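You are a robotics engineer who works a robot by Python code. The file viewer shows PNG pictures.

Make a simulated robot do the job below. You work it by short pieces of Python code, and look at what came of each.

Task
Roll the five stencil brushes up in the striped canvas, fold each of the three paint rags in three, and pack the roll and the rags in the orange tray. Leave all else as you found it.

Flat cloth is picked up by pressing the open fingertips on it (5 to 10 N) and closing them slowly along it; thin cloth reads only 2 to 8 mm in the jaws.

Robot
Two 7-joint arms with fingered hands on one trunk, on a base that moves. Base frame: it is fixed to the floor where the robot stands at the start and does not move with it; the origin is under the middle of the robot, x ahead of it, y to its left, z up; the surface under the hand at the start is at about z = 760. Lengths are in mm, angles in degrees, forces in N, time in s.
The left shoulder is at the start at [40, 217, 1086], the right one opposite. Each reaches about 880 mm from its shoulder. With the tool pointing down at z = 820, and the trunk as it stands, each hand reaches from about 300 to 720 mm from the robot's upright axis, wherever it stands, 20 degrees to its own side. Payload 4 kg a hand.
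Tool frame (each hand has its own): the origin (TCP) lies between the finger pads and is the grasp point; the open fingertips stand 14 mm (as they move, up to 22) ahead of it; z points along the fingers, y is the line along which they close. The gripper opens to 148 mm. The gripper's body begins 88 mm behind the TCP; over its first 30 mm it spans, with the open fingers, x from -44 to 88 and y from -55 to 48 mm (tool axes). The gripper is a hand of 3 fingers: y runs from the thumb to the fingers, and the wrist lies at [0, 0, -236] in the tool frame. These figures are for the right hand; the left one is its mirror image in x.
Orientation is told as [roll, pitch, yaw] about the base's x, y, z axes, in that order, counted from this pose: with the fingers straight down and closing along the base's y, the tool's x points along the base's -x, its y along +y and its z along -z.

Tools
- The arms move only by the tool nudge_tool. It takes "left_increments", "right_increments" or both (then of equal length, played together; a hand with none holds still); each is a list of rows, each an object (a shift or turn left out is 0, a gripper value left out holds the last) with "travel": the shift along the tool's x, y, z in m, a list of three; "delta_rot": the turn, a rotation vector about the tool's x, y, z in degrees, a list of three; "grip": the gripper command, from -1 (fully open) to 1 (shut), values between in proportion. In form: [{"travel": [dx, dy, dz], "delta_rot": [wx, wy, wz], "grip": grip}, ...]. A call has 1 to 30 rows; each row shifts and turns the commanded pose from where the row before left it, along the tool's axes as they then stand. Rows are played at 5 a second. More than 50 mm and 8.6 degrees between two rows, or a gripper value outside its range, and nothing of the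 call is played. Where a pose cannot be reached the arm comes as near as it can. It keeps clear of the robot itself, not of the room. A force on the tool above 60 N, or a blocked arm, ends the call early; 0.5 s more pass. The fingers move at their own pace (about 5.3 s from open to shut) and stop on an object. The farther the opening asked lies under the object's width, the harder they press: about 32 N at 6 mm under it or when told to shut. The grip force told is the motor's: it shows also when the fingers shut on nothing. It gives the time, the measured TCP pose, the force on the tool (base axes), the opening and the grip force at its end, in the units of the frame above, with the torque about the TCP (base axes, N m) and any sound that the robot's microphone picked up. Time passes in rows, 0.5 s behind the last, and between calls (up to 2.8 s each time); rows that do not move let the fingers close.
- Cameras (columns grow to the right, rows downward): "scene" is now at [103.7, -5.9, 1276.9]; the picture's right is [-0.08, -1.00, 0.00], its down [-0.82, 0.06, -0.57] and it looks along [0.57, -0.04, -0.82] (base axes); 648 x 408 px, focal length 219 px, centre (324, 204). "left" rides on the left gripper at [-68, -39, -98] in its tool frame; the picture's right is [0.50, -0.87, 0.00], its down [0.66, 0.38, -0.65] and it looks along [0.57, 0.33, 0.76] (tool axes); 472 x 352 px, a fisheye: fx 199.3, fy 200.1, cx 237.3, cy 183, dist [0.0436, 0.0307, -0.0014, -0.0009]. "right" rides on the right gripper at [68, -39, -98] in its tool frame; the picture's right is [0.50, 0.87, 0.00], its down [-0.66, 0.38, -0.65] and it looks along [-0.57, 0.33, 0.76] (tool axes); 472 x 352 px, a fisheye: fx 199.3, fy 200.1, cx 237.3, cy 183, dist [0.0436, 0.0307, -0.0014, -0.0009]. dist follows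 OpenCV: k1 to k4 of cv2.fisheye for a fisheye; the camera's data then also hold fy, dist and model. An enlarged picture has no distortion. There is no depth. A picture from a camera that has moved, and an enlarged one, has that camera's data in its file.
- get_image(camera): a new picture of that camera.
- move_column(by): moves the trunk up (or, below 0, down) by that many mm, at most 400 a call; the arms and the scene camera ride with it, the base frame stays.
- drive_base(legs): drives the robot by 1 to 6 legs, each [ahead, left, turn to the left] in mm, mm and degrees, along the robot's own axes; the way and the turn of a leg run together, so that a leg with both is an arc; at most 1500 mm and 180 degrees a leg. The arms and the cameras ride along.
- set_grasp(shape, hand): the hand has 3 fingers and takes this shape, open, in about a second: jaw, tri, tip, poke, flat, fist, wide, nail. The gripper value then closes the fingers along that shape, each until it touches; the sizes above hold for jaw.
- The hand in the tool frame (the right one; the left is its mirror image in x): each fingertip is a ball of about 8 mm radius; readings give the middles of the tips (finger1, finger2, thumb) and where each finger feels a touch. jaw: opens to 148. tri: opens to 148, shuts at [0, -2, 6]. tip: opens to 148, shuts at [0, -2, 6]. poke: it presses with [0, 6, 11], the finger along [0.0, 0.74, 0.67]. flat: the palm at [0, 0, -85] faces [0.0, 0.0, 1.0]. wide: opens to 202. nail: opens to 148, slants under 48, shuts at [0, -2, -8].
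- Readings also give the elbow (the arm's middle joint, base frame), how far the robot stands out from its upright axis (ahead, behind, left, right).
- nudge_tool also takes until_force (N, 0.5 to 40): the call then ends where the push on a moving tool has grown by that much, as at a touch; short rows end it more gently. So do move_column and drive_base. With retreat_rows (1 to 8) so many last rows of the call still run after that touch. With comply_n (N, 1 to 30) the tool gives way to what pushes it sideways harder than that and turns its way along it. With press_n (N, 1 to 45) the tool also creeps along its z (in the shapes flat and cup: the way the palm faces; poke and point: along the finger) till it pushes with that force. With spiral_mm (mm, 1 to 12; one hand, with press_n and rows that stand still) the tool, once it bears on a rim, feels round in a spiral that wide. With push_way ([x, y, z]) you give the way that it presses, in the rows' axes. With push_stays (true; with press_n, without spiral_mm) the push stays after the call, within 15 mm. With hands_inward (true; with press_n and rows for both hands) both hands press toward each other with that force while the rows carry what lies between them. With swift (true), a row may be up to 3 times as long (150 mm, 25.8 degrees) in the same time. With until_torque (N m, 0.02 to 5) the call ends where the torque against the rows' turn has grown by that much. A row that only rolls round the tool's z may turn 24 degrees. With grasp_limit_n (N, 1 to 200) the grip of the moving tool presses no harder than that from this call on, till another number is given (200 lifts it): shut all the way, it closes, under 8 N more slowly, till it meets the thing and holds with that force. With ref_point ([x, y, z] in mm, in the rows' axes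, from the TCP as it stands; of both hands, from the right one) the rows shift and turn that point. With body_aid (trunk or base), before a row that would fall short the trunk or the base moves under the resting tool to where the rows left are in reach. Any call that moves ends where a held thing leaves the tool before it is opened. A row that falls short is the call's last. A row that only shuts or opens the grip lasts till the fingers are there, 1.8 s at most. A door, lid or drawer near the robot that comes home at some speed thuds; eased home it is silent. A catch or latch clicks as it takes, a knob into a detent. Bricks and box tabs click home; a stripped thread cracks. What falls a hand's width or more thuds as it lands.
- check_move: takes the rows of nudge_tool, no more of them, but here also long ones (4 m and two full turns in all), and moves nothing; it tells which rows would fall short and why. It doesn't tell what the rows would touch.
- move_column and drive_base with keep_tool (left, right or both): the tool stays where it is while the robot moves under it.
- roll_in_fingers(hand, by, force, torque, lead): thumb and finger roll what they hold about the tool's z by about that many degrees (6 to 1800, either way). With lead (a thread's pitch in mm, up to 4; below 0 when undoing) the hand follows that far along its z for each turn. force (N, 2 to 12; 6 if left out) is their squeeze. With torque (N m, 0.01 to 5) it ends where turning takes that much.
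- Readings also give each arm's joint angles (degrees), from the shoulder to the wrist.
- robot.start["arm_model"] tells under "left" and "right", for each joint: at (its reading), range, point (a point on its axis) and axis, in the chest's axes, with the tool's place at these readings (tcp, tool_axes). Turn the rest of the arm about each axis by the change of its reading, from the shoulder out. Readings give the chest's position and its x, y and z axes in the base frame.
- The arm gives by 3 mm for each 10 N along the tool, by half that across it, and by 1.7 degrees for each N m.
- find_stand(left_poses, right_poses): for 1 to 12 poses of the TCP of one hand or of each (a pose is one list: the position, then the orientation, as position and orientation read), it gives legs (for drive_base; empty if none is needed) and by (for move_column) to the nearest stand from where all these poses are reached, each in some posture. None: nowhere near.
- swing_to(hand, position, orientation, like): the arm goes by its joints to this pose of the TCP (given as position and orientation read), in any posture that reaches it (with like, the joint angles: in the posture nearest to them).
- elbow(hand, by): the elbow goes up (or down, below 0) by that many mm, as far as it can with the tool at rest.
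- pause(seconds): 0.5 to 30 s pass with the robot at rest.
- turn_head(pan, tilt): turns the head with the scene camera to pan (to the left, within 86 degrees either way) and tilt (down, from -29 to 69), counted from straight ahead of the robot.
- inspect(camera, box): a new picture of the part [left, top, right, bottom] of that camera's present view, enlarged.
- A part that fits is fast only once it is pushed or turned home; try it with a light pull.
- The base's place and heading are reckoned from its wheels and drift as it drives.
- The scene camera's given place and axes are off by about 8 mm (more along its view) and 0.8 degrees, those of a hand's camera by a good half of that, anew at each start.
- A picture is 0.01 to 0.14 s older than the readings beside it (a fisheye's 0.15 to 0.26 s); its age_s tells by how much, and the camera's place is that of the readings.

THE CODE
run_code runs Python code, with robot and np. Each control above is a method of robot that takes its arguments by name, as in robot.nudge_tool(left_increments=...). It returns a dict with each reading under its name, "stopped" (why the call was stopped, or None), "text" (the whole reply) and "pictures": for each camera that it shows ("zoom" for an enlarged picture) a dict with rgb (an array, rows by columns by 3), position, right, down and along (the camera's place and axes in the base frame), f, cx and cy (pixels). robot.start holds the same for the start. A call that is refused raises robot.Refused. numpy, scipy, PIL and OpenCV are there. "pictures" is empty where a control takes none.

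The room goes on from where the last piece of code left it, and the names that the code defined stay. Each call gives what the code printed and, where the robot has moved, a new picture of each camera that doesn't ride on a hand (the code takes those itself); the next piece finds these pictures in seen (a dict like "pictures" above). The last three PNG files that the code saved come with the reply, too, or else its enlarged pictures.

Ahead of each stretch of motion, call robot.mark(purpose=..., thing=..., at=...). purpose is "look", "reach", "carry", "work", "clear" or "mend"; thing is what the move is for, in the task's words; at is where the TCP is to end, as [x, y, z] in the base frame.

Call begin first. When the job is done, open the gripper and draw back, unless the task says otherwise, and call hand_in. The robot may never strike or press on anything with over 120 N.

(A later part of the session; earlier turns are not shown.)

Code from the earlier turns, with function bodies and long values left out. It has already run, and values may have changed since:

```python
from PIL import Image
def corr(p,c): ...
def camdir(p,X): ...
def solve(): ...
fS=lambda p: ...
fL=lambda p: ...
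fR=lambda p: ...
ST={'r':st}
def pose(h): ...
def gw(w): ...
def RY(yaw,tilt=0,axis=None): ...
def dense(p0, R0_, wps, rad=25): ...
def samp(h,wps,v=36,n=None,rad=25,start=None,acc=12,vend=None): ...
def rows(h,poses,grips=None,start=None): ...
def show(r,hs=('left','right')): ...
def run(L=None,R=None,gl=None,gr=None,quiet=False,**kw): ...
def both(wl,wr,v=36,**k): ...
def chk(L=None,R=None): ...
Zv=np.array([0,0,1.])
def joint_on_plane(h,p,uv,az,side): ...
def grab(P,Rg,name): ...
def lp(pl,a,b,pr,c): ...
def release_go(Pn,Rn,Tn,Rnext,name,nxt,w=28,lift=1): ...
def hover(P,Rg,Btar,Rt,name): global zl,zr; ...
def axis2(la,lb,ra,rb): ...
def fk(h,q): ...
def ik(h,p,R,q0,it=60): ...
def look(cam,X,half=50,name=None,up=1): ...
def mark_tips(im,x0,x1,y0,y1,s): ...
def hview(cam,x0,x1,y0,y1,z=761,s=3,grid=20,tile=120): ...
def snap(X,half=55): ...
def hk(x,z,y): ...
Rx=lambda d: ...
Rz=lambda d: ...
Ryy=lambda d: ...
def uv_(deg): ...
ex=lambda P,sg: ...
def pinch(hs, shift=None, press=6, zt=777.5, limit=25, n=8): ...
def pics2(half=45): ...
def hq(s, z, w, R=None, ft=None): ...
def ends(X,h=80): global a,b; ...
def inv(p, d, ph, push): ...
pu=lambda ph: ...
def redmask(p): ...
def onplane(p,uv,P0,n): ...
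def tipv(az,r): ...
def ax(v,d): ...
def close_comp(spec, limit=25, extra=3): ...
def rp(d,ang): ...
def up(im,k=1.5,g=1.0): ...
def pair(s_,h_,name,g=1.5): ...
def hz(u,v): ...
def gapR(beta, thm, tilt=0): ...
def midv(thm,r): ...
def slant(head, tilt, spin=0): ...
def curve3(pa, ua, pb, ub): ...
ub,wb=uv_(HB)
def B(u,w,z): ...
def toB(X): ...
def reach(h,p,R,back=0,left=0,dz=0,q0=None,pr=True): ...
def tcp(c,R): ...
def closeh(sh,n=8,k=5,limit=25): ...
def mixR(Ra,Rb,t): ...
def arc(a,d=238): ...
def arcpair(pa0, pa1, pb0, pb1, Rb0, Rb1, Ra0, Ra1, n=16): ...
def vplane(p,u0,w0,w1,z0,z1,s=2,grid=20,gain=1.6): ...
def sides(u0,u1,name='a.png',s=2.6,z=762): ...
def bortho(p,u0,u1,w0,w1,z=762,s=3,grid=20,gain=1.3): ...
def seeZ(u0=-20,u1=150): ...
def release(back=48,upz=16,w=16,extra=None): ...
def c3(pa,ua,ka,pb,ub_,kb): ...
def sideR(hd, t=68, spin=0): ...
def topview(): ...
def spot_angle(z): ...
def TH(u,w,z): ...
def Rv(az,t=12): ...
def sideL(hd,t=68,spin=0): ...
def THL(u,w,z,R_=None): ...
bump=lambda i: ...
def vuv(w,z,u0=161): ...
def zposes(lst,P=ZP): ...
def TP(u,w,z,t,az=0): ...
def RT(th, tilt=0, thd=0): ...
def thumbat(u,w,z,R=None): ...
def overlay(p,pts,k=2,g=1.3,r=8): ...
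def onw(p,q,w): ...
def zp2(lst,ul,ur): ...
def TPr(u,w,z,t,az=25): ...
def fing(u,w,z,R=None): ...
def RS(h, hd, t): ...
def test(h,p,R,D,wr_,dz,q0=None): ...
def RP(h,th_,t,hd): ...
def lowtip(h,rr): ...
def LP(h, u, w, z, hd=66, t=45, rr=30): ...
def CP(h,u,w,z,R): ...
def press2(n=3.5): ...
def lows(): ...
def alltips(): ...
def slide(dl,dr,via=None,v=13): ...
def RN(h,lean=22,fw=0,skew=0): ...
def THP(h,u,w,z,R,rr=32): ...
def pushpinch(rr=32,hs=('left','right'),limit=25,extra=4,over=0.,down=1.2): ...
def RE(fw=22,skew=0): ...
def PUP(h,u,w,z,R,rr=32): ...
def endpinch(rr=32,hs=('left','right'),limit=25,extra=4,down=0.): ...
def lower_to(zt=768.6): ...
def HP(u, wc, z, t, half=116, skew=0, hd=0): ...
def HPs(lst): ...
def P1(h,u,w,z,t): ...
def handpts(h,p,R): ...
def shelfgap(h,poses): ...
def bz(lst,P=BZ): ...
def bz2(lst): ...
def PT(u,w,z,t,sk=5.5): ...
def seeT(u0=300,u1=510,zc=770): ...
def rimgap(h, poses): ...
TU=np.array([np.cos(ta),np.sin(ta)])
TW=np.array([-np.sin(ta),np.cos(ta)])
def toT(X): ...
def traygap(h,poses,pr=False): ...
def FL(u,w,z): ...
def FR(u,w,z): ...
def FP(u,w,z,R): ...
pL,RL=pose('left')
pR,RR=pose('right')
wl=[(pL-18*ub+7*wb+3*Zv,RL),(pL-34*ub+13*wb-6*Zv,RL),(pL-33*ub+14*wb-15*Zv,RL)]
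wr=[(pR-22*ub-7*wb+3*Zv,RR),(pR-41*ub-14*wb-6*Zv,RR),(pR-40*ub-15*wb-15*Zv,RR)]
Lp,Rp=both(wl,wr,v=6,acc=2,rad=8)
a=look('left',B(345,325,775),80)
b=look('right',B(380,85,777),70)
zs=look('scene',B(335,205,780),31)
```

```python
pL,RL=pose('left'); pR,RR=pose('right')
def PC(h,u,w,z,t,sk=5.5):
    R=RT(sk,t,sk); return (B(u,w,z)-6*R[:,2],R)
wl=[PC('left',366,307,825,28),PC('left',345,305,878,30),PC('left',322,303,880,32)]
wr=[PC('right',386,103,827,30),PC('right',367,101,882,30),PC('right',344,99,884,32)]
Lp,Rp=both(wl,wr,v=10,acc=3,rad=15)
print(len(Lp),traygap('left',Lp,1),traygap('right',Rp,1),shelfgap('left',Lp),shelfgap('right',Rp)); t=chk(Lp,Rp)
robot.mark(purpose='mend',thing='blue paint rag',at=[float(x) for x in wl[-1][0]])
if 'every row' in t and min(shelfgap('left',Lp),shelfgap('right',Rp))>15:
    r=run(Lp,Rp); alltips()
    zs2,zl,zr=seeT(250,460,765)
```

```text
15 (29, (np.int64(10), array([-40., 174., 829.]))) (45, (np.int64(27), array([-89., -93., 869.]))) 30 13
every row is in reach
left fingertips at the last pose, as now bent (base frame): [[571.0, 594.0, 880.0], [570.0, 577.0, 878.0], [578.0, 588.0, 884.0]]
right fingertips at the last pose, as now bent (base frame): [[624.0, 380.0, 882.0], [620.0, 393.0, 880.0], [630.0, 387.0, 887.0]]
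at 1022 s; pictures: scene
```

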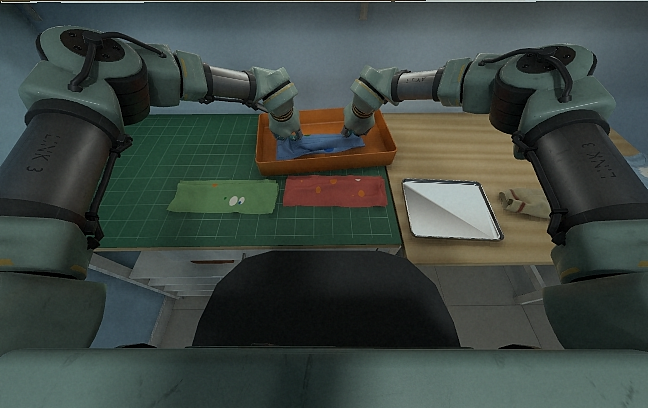

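```python
wl=[PC('left',366,307,825,32),PC('left',345,305,874,40),PC('left',322,303,878,42)]
wr=[PC('right',386,103,827,34),PC('right',367,101,878,41),PC('right',344,99,882,42)]
Lp,Rp=both(wl,wr,v=11,acc=3,rad=15)
print(len(Lp),traygap('left',Lp,1),traygap('right',Rp,1),shelfgap('left',Lp),shelfgap('right',Rp)); t=chk(Lp,Rp)
robot.mark(purpose='mend',thing='blue paint rag',at=[float(x) for x in wl[-1][0]])
if 'every row' in t and min(shelfgap('left',Lp),shelfgap('right',Rp))>25:
    r=run(Lp,Rp); alltips()
    zs2,zl,zr=seeT(250,460,765)
```

```text
14 (29, (np.int64(10), array([-40., 174., 829.]))) (45, (np.int64(27), array([-89., -93., 868.]))) 56 50
every row is in reach
left fingertips at the last pose, as now bent (base frame): [[571.0, 594.0, 878.0], [571.0, 577.0, 875.0], [577.0, 588.0, 883.0]]
right fingertips at the last pose, as now bent (base frame): [[624.0, 380.0, 880.0], [620.0, 393.0, 878.0], [630.0, 387.0, 886.0]]
left [567.9, 585.8, 883.4] [-42.0, -0.4, 104.1] F [-1.1, -3.6, -2.5] w 0.0 gf 25.5 tips [[-6.5, 0.6, 7.0], [8.3, 5.4, 6.4], [-0.4, -7.1, 5.7]]
right [619.1, 384.9, 886.4] [-42.0, 0.3, 103.9] F [0.3, 0.8, 2.0] w 0.0 gf 24.8 tips [[5.8, 1.5, 5.8], [-7.6, 3.7, 7.1], [-0.5, -6.5, 6.0]]
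 t 1025.2 stopped None {"left joints allow a turn about the tool's z of": [270.0, -110.0], "right joints allow a turn about the tool's z of": [130.0, -260.0]}
left [[322.0, 311.0, 878.0], [319.0, 296.0, 875.0], [327.0, 305.0, 884.0]]
right [[343.0, 92.0, 881.0], [341.0, 105.0, 879.0], [349.0, 99.0, 886.0]]
at 1025 s; pictures: scene, c.png, a.png, b.png
```

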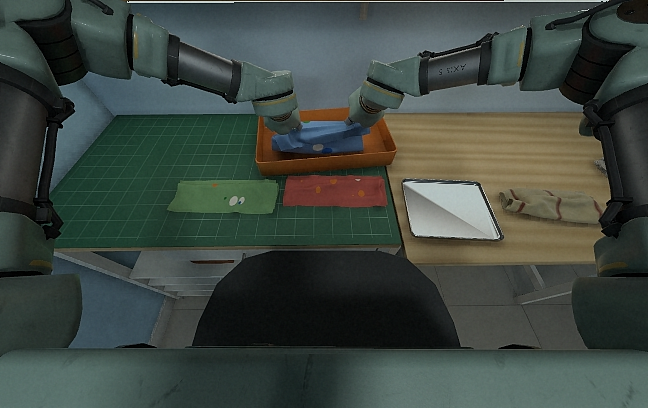

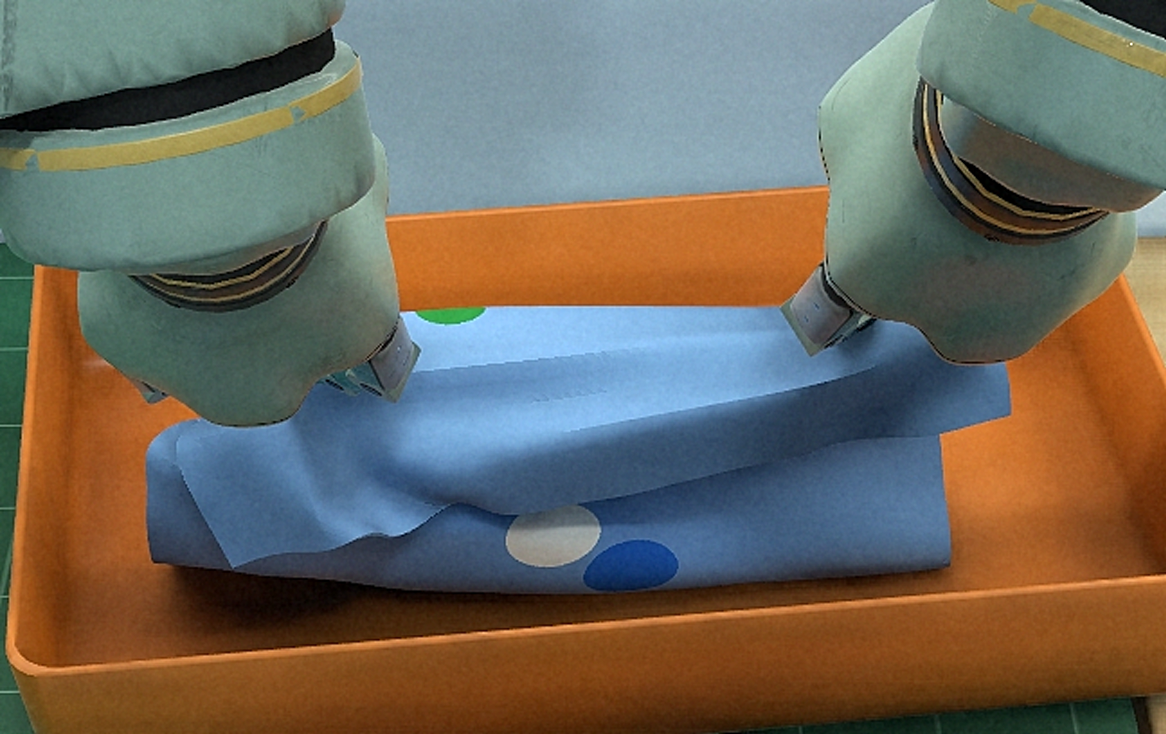

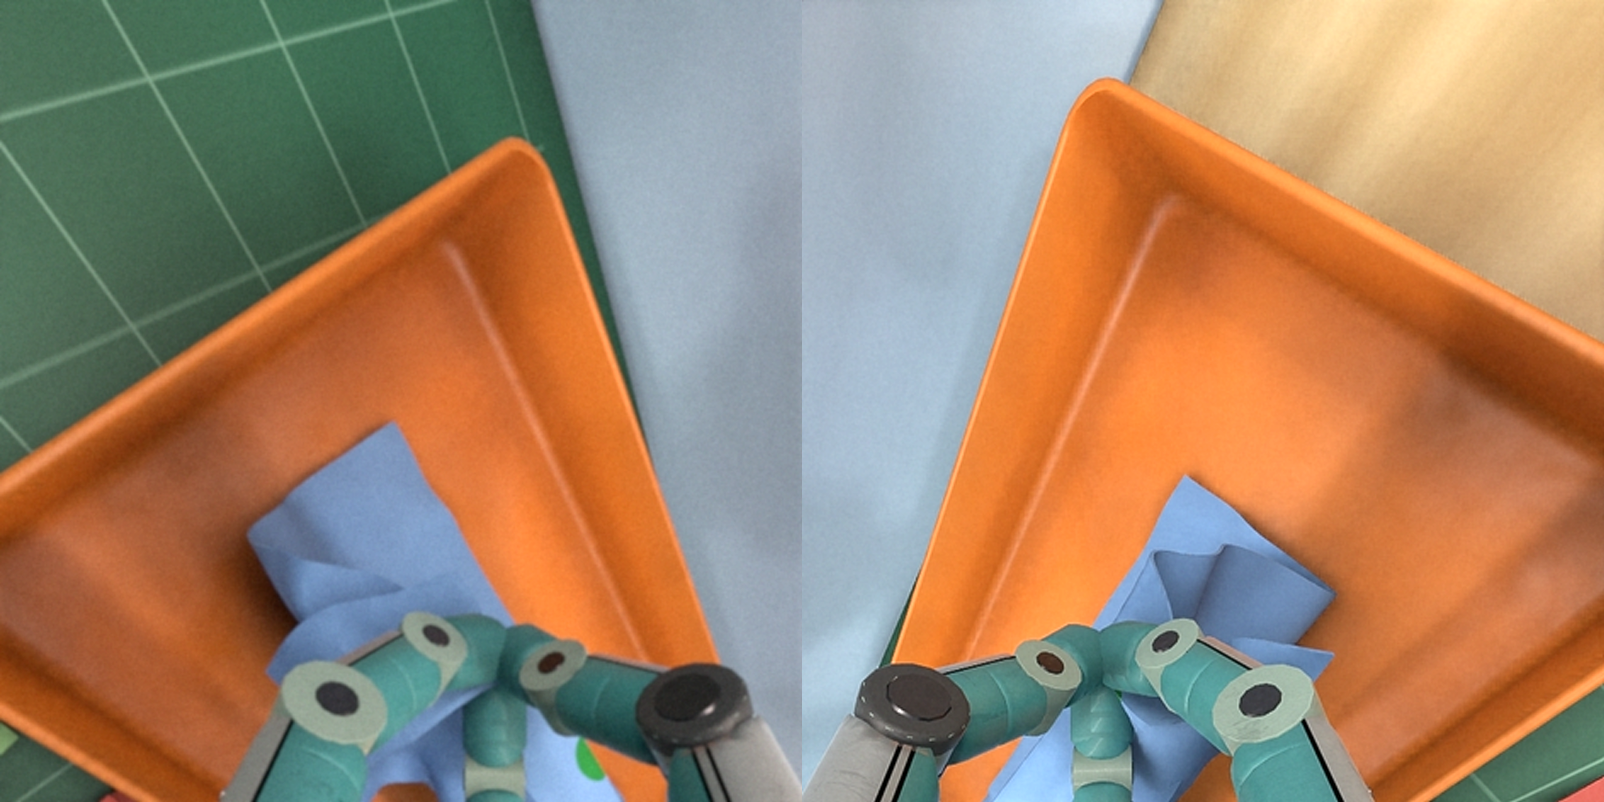

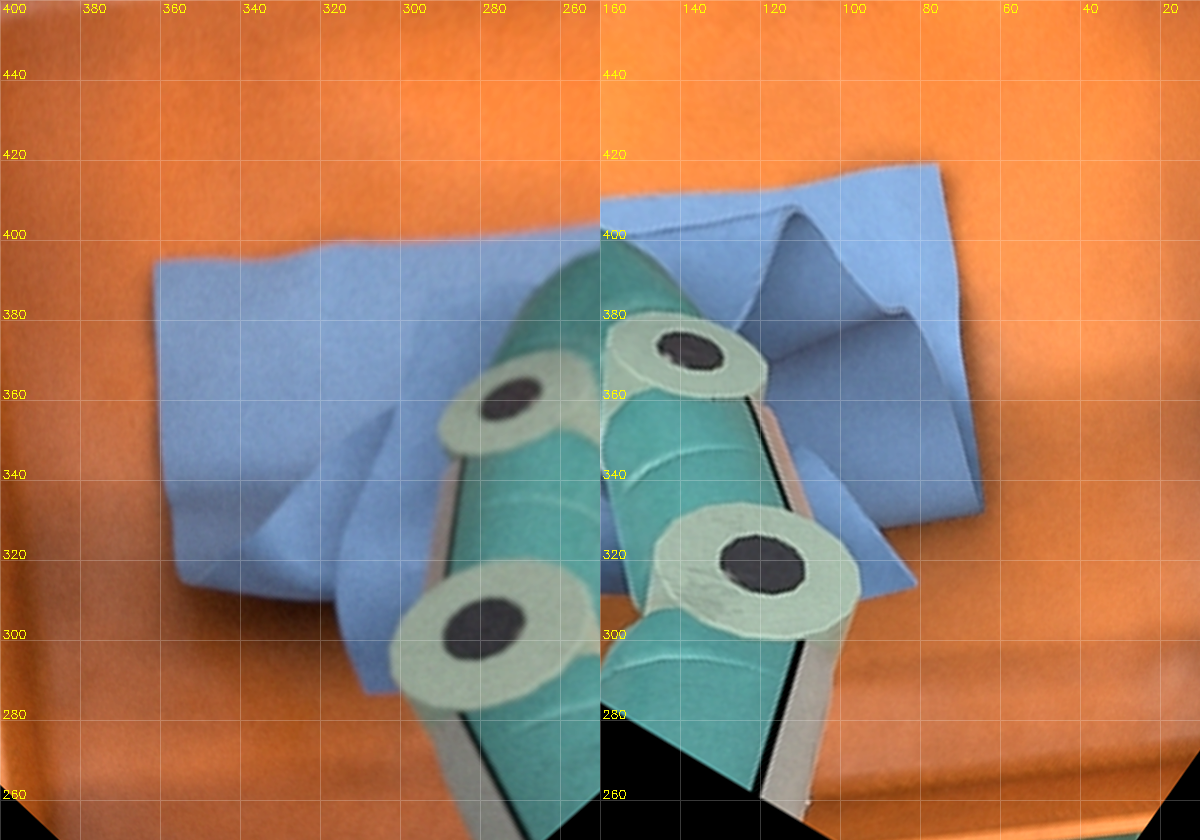

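```python
wl=[PC('left',300,301,862,42),PC('left',294,300,858,42)]
wr=[PC('right',323,97,873,42),PC('right',317,96,871,42)]
L1,R1=both(wl,wr,v=8,acc=3,rad=5)
wl=[PC('left',317,301,855,41),PC('left',336,302,835,38),PC('left',353,303,812,35),PC('left',366,304,794,32)]
wr=[PC('right',341,97,867,41),PC('right',362,98,842,38),PC('right',379,99,816,35),PC('right',389,100,796,32)]
n=max(len(samp('left',wl,v=9,acc=3,rad=10,start=L1[-1])),len(samp('right',wr,v=9,acc=3,rad=10,start=R1[-1])))
Lp=L1+samp('left',wl,v=9,acc=3,rad=10,start=L1[-1],n=n); Rp=R1+samp('right',wr,v=9,acc=3,rad=10,start=R1[-1],n=n)
print(len(Lp),traygap('left',Lp,1),traygap('right',Rp,1),shelfgap('left',Lp),shelfgap('right',Rp)); t=chk(Lp,Rp)
robot.mark(purpose='work',thing='blue paint rag',at=[float(x) for x in wl[-1][0]])
if 'every row' in t and min(traygap('left',Lp),traygap('right',Rp))>8:
    r=run(Lp,Rp); alltips()
    zs2,zl,zr=seeT(250,460,767)
```

```text
24 (34, (np.int64(10), array([-57., 169., 832.]))) (39, (np.int64(27), array([-87., -95., 859.]))) 83 68
every row is in reach
left fingertips at the last pose, as now bent (base frame): [[614.0, 600.0, 793.0], [613.0, 583.0, 791.0], [621.0, 595.0, 797.0]]
right fingertips at the last pose, as now bent (base frame): [[669.0, 389.0, 794.0], [664.0, 401.0, 792.0], [674.0, 395.0, 799.0]]
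left [611.9, 591.7, 798.2] [-31.6, 0.0, 103.9] F [-0.7, -2.8, -1.1] w 0.0 gf 24.7 tips [[-6.5, 0.6, 7.0], [8.3, 5.4, 6.4], [-0.4, -7.1, 5.7]]
right [665.0, 393.3, 800.2] [-31.8, -0.1, 103.5] F [-0.2, 0.4, 1.5] w 0.0 gf 24.9 tips [[5.0, 2.2, 7.1], [-8.5, 4.7, 7.5], [-0.5, -6.5, 6.0]]
 t 1030.4 stopped None {"left joints allow a turn about the tool's z of": [250.0, -130.0], "right joints allow a turn about the tool's z of": [150.0, -220.0]}
left [[365.0, 310.0, 792.0], [362.0, 295.0, 790.0], [372.0, 305.0, 797.0]]
right [[389.0, 94.0, 793.0], [386.0, 108.0, 791.0], [395.0, 101.0, 799.0]]
at 1031 s; pictures: scene, c.png, a.png, b.png
```

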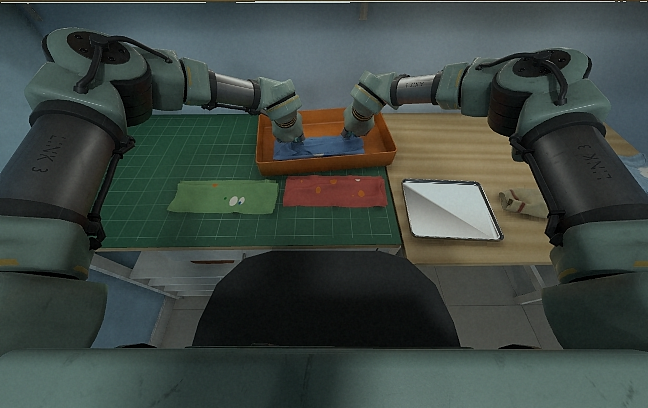

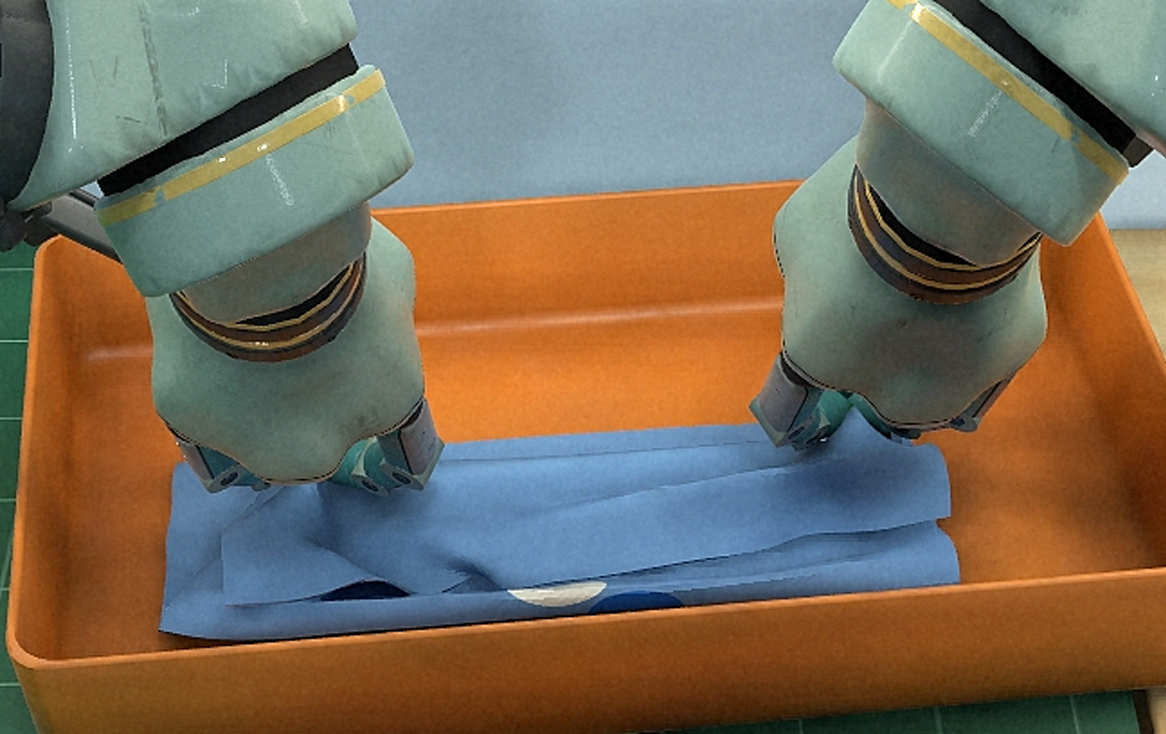

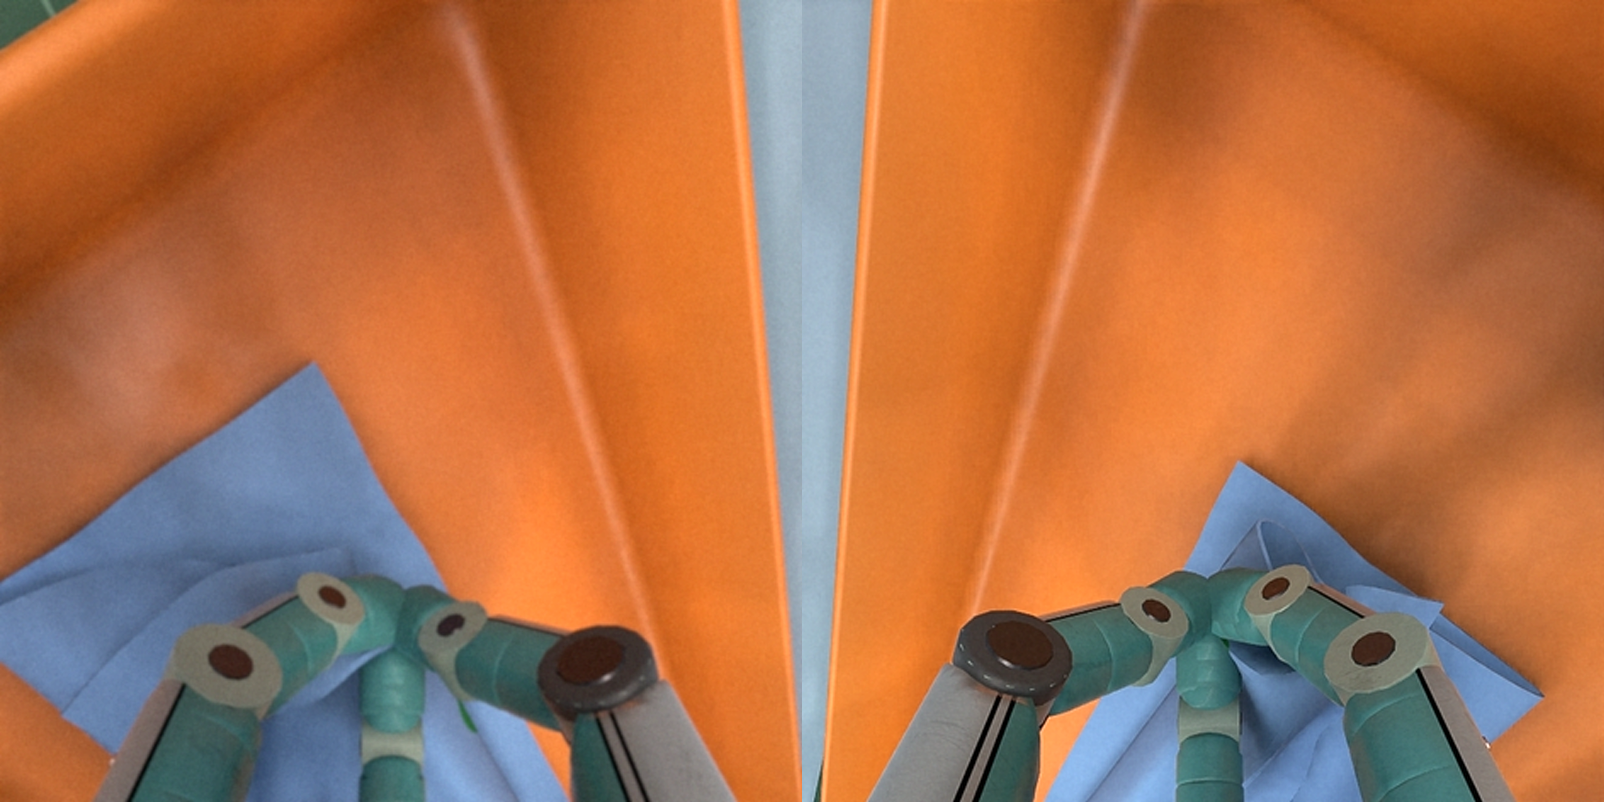

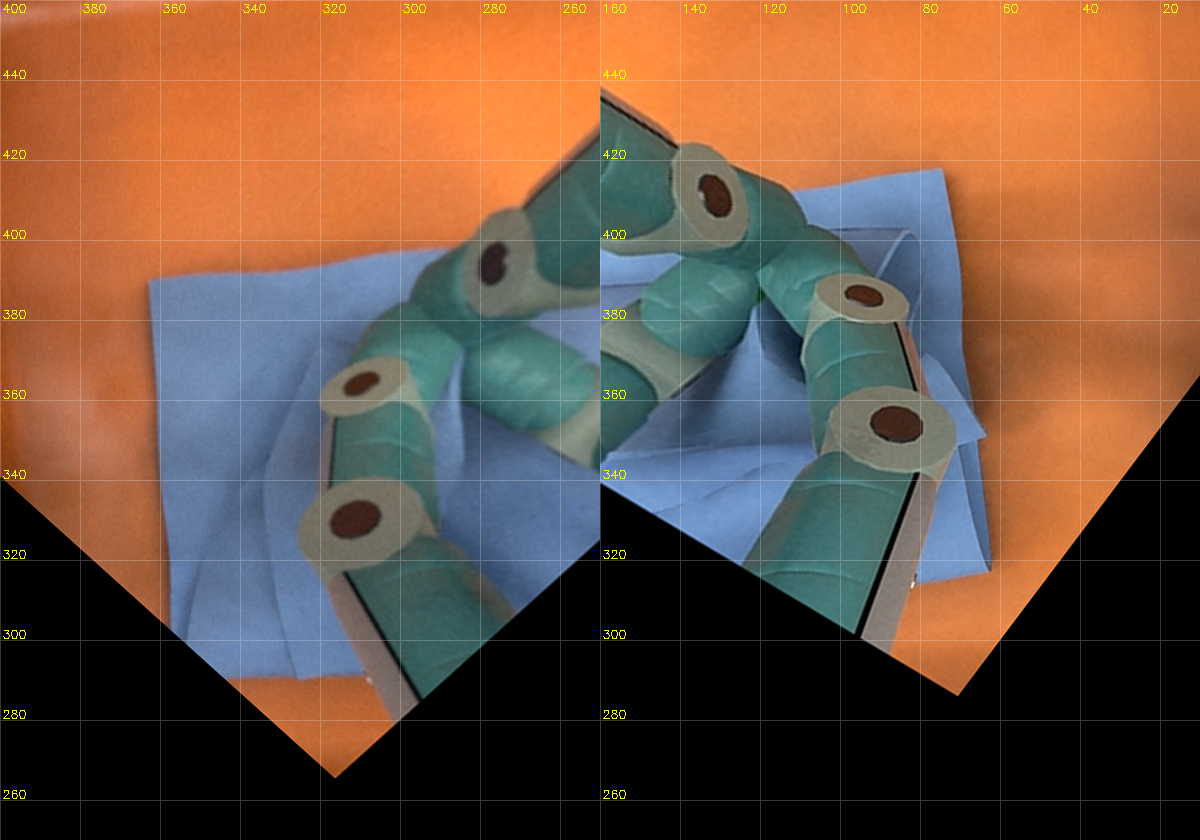

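```python
wl=[PC('left',378,311,789,29),PC('left',382,314,780.5,28)]
wr=[PC('right',402,108,790,30),PC('right',405,111,780.5,30)]
Lp,Rp=both(wl,wr,v=6,acc=2.5,rad=6)
robot.mark(purpose='work',thing='blue paint rag',at=[float(x) for x in wl[-1][0]])
r=run(Lp,Rp); alltips()
zs2,zl,zr=seeT(250,460,767)
```

```text
left [626.3, 604.9, 786.1] [-28.3, 0.2, 103.9] F [-0.7, -3.3, -1.0] w 0.0 gf 24.4 tips [[-6.5, 0.6, 7.0], [8.3, 5.4, 6.4], [-0.4, -7.1, 5.7]]
right [678.4, 406.6, 786.6] [-30.1, 0.0, 104.0] F [-0.4, -0.4, 2.2] w 0.0 gf 25.1 tips [[5.0, 2.2, 7.1], [-8.5, 4.7, 7.5], [-0.5, -6.5, 6.0]]
 t 1032.4 stopped None {"left joints allow a turn about the tool's z of": [230.0, -140.0], "right joints allow a turn about the tool's z of": [160.0, -210.0]}
left [[381.0, 321.0, 780.0], [378.0, 306.0, 778.0], [388.0, 315.0, 784.0]]
right [[404.0, 106.0, 779.0], [401.0, 119.0, 778.0], [410.0, 112.0, 785.0]]
at 1032 s; pictures: scene, c.png, a.png, b.png
```

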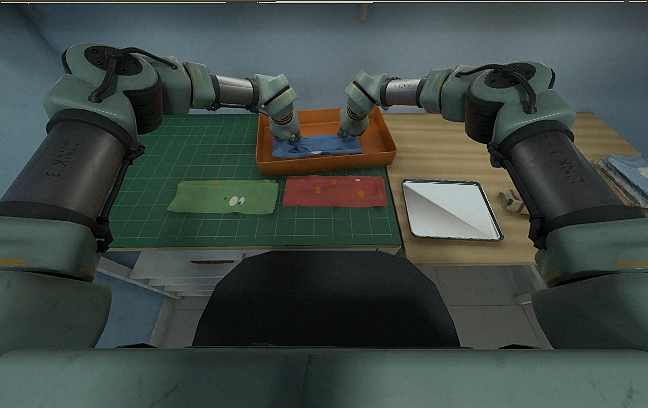

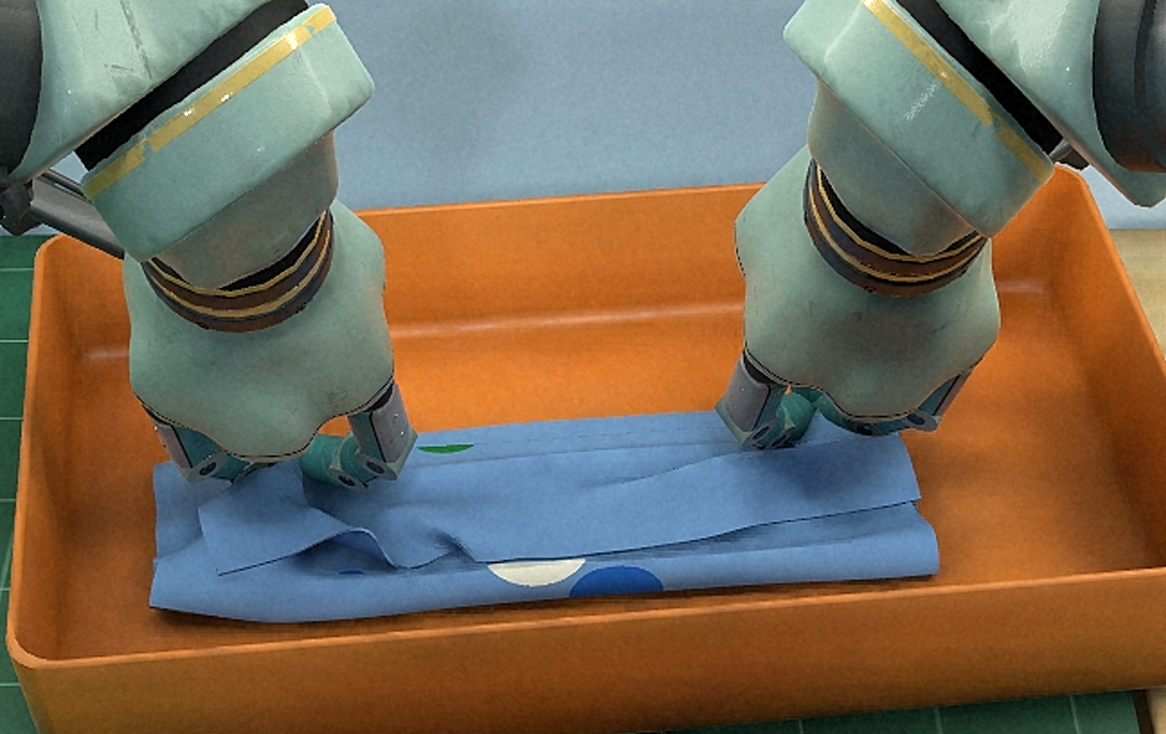

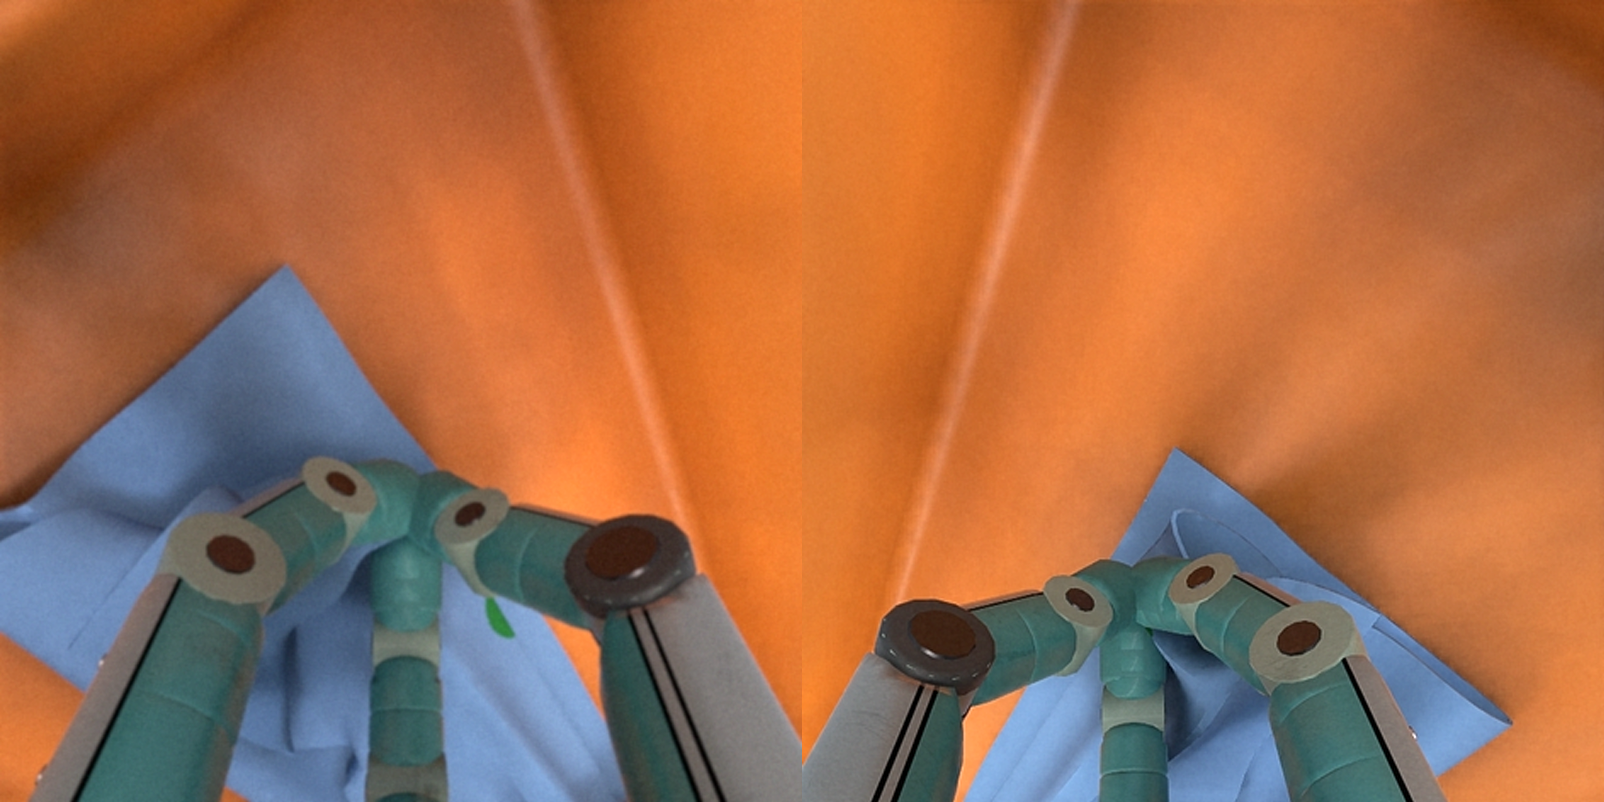

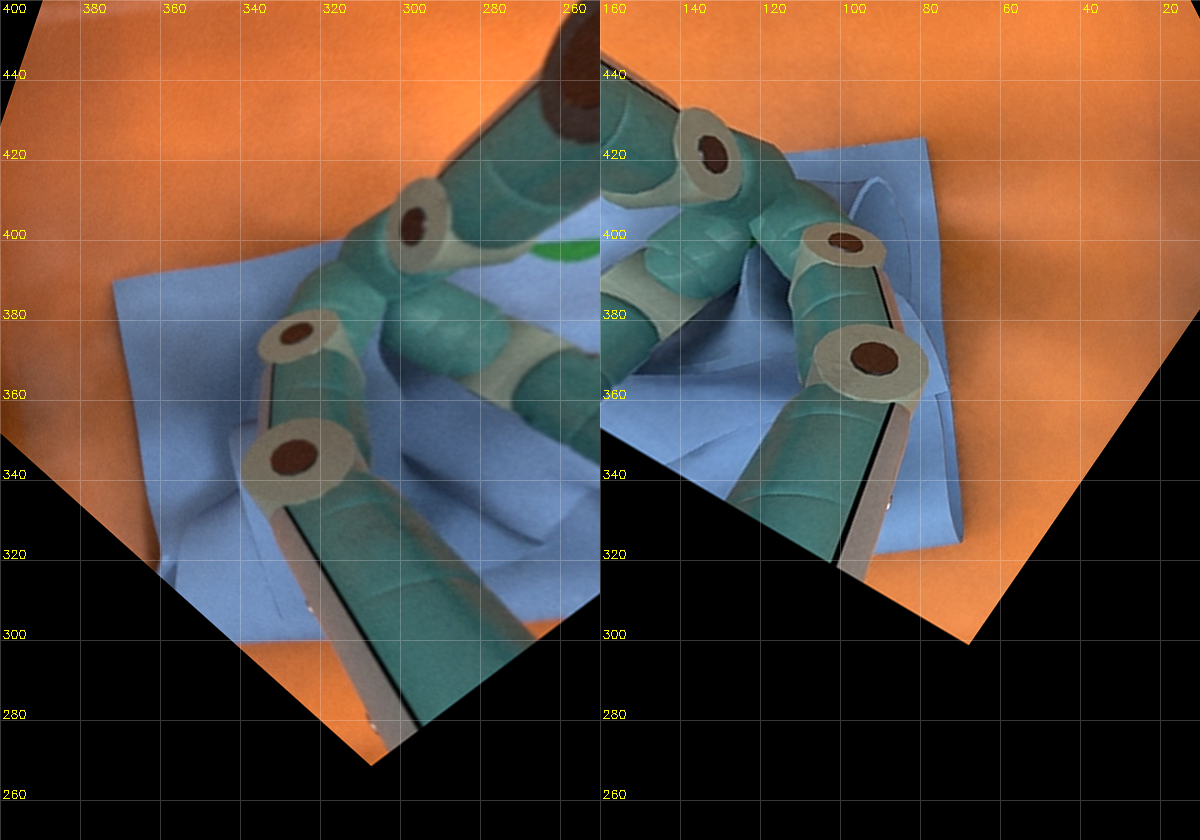

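```python
def unpinch(wo=46,down=3.0,hs=('left','right'),k=9,lift=None):
    P={}
    for h in hs:
        p,R=pose(h); az=30 if h=='left' else 150
        d=-(R@np.array([np.cos(np.radians(az)),np.sin(np.radians(az)),0]))*((wo+16)/2-9)
        P[h]=[(p-Zv*down*f,R) for f in (.5,1,1)]+[(p-Zv*down+d*(i+1)/k,R) for i in range(k)]+[(p-Zv*down+d,R)]
    g=[None,None,gw(4)]+[gw(min(wo,4+(wo-4)*(i+1)/(k-0.7))) for i in range(k)]+[gw(wo)]
    return P,g
P,g=unpinch(46,3.0)
Lp,Rp=P['left'],P['right']
a,b=Lp[-1][0],Rp[-1][0]; RL,RR=Lp[-1][1],Rp[-1][1]
wl=[(a+Zv*28,RL),(a+Zv*75-ub*35-wb*8,RL)]; wr=[(b+Zv*28,RR),(b+Zv*75-ub*35,RR)]
n=len(samp('left',wl,v=14,acc=4,rad=14,start=Lp[-1]))
Lp=Lp+samp('left',wl,v=14,acc=4,rad=14,start=Lp[-1],n=n); Rp=Rp+samp('right',wr,v=14,acc=4,rad=14,start=Rp[-1],n=n)
g=g+[None]*n
print(len(Lp),traygap('left',Lp,1),traygap('right',Rp,1),shelfgap('left',Lp),shelfgap('right',Rp)); t=chk(Lp,Rp)
robot.mark(purpose='clear',thing='blue paint rag',at=[float(x) for x in wl[-1][0]])
if 'every row' in t and min(traygap('left',Lp),traygap('right',Rp))>3:
    r=run(Lp,Rp,gl=g,gr=g); alltips()
    zs2,zl,zr=seeT(250,460,767)
```

```text
23 (7, (np.int64(10), array([-16., 196., 812.]))) (38, (np.int64(6), array([ -18., -165.,  811.]))) 23 11
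every row is in reach
left fingertips at the last pose, as now bent (base frame): [[600.0, 620.0, 857.0], [599.0, 603.0, 856.0], [607.0, 615.0, 861.0]]
right fingertips at the last pose, as now bent (base frame): [[661.0, 381.0, 856.0], [656.0, 394.0, 855.0], [666.0, 388.0, 861.0]]
left [597.8, 612.8, 863.1] [-28.3, 0.1, 103.9] F [-1.2, -0.5, -1.6] w 45.8 gf 0.0 tips [[-27.4, 16.7, 5.5], [26.3, 14.8, 6.2], [-0.1, -31.7, 6.0]]
right [658.4, 385.9, 863.3] [-30.0, 0.1, 103.9] F [0.5, -2.0, 0.7] w 45.8 gf 0.0 tips [[26.7, 16.3, 6.4], [-27.1, 15.6, 6.2], [-0.3, -30.8, 5.8]]
 t 1038.5 stopped None {"left joints allow a turn about the tool's z of": [230.0, -150.0], "right joints allow a turn about the tool's z of": [160.0, -210.0]}
left [[337.0, 352.0, 850.0], [344.0, 299.0, 851.0], [382.0, 329.0, 873.0]]
right [[371.0, 65.0, 850.0], [366.0, 119.0, 850.0], [408.0, 96.0, 874.0]]
at 1038 s; pictures: scene, c.png, a.png, b.png
```

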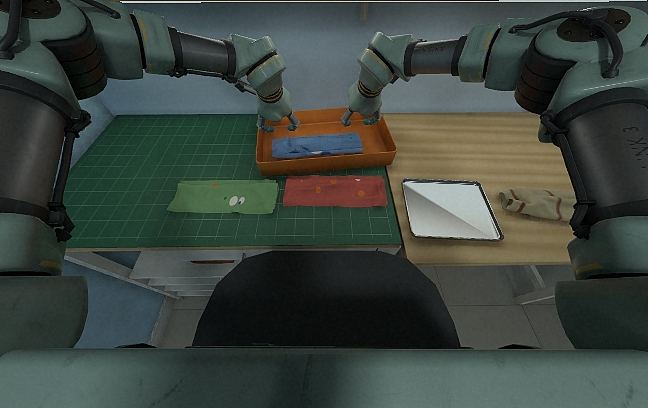

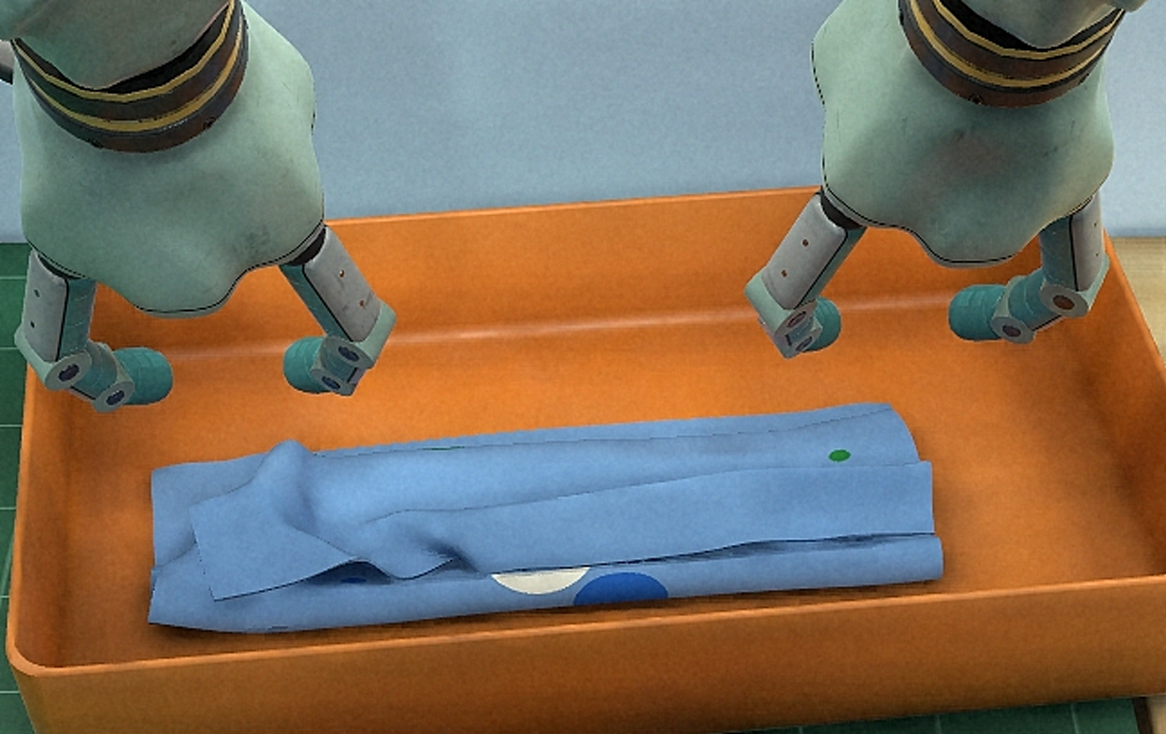

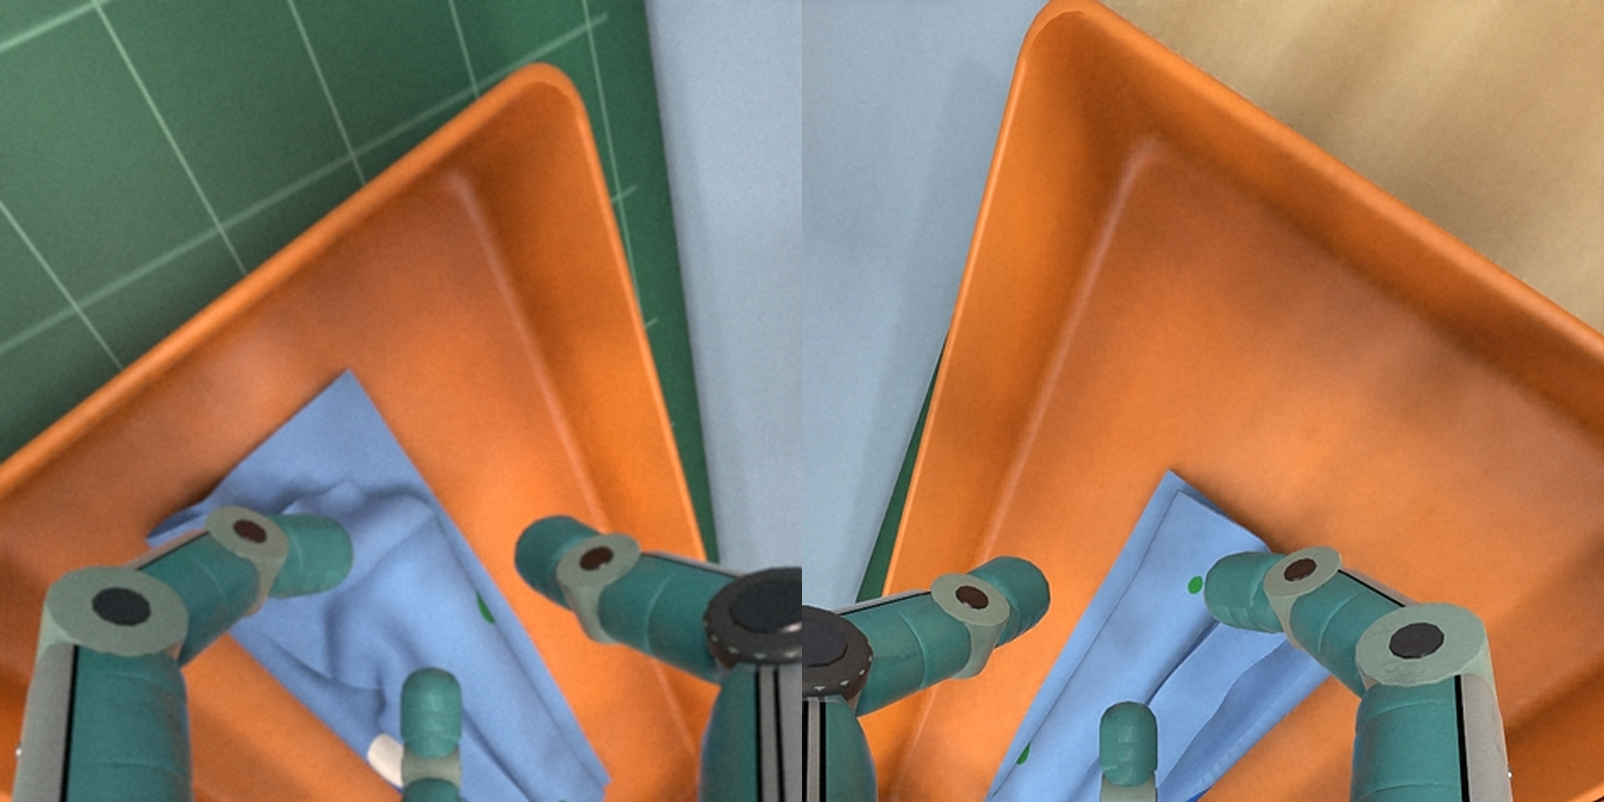

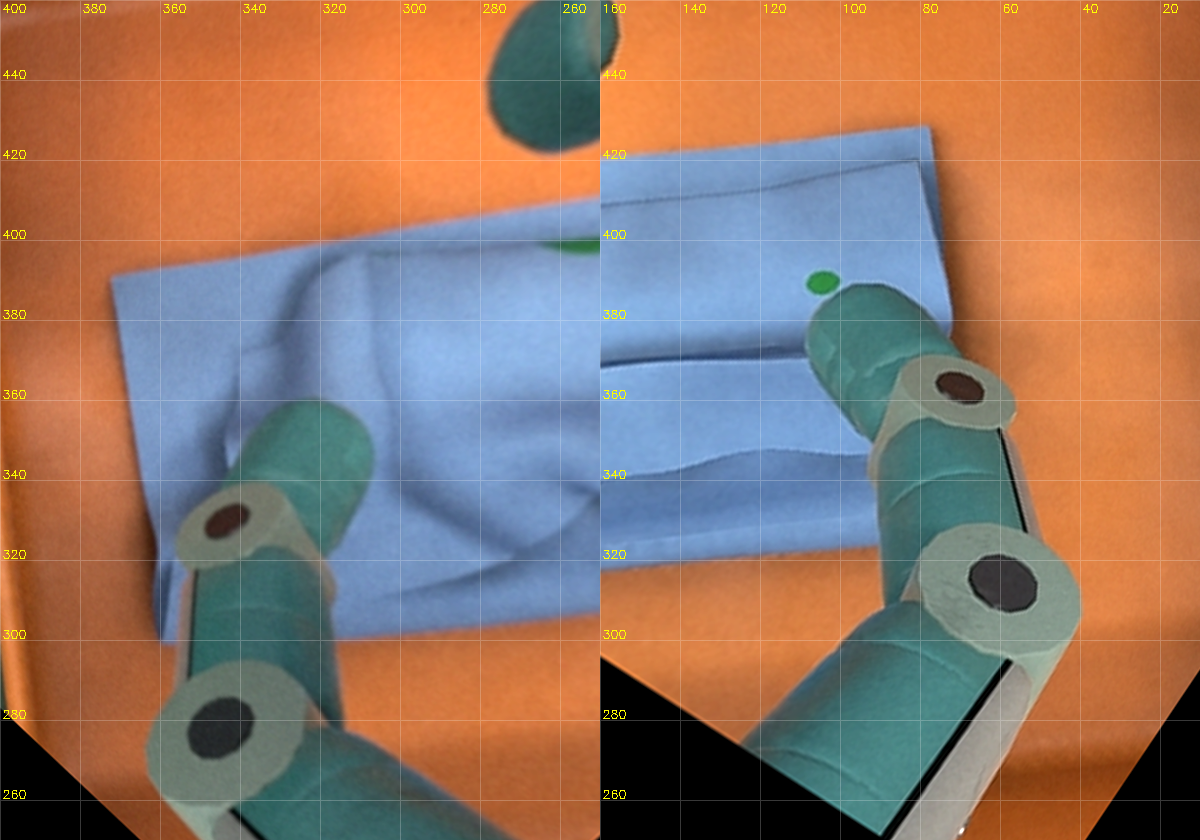

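```python
tL=np.array(ST['r']['left_fingertips'][0]); tR=np.array(ST['r']['right_fingertips'][0])
RLs=RT(52,24,18); RRs=RT(6,20,6)
uT=TU[0]*ub+TU[1]*wb; wT=TW[0]*ub+TW[1]*wb
wl=[FL(343,337,812),FL(345,336,795),FL(345,336,778)]; wr=[FR(372,96,812),FR(372,96,795),FR(372,96,778)]
Lp,Rp=both(wl,wr,v=13,acc=4,rad=10)
endL=(wl[-1][0]-28*uT,RLs); endR=(wr[-1][0]-26*uT-24*wT,RRs)
print([toB(wl[-1][0]+RLs@np.array(x)).round() for x in ST['r']['left_fingertips']],[toB(wr[-1][0]+RRs@np.array(x)).round() for x in ST['r']['right_fingertips']])
print(len(Lp),traygap('left',Lp+[endL],1),traygap('right',Rp+[endR],1),shelfgap('left',Lp),shelfgap('right',Rp)); t=chk(Lp,Rp)
```

```text
[array([345., 336., 778.]), array([386., 304., 790.]), array([392., 356., 800.])] [array([372.,  96., 778.]), array([367., 150., 778.]), array([413., 127., 795.])]
24 (28, (np.int64(10), array([-86., 149., 811.]))) (38, (np.int64(27), array([-100.,  -95.,  866.]))) 22 11
every row is in reach
left fingertips at the last pose, as now bent (base frame): [[591.0, 622.0, 778.0], [636.0, 595.0, 790.0], [634.0, 647.0, 800.0]]
right fingertips at the last pose, as now bent (base frame): [[651.0, 388.0, 779.0], [638.0, 440.0, 779.0], [687.0, 425.0, 795.0]]
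at 1038 s; pictures: scene
```

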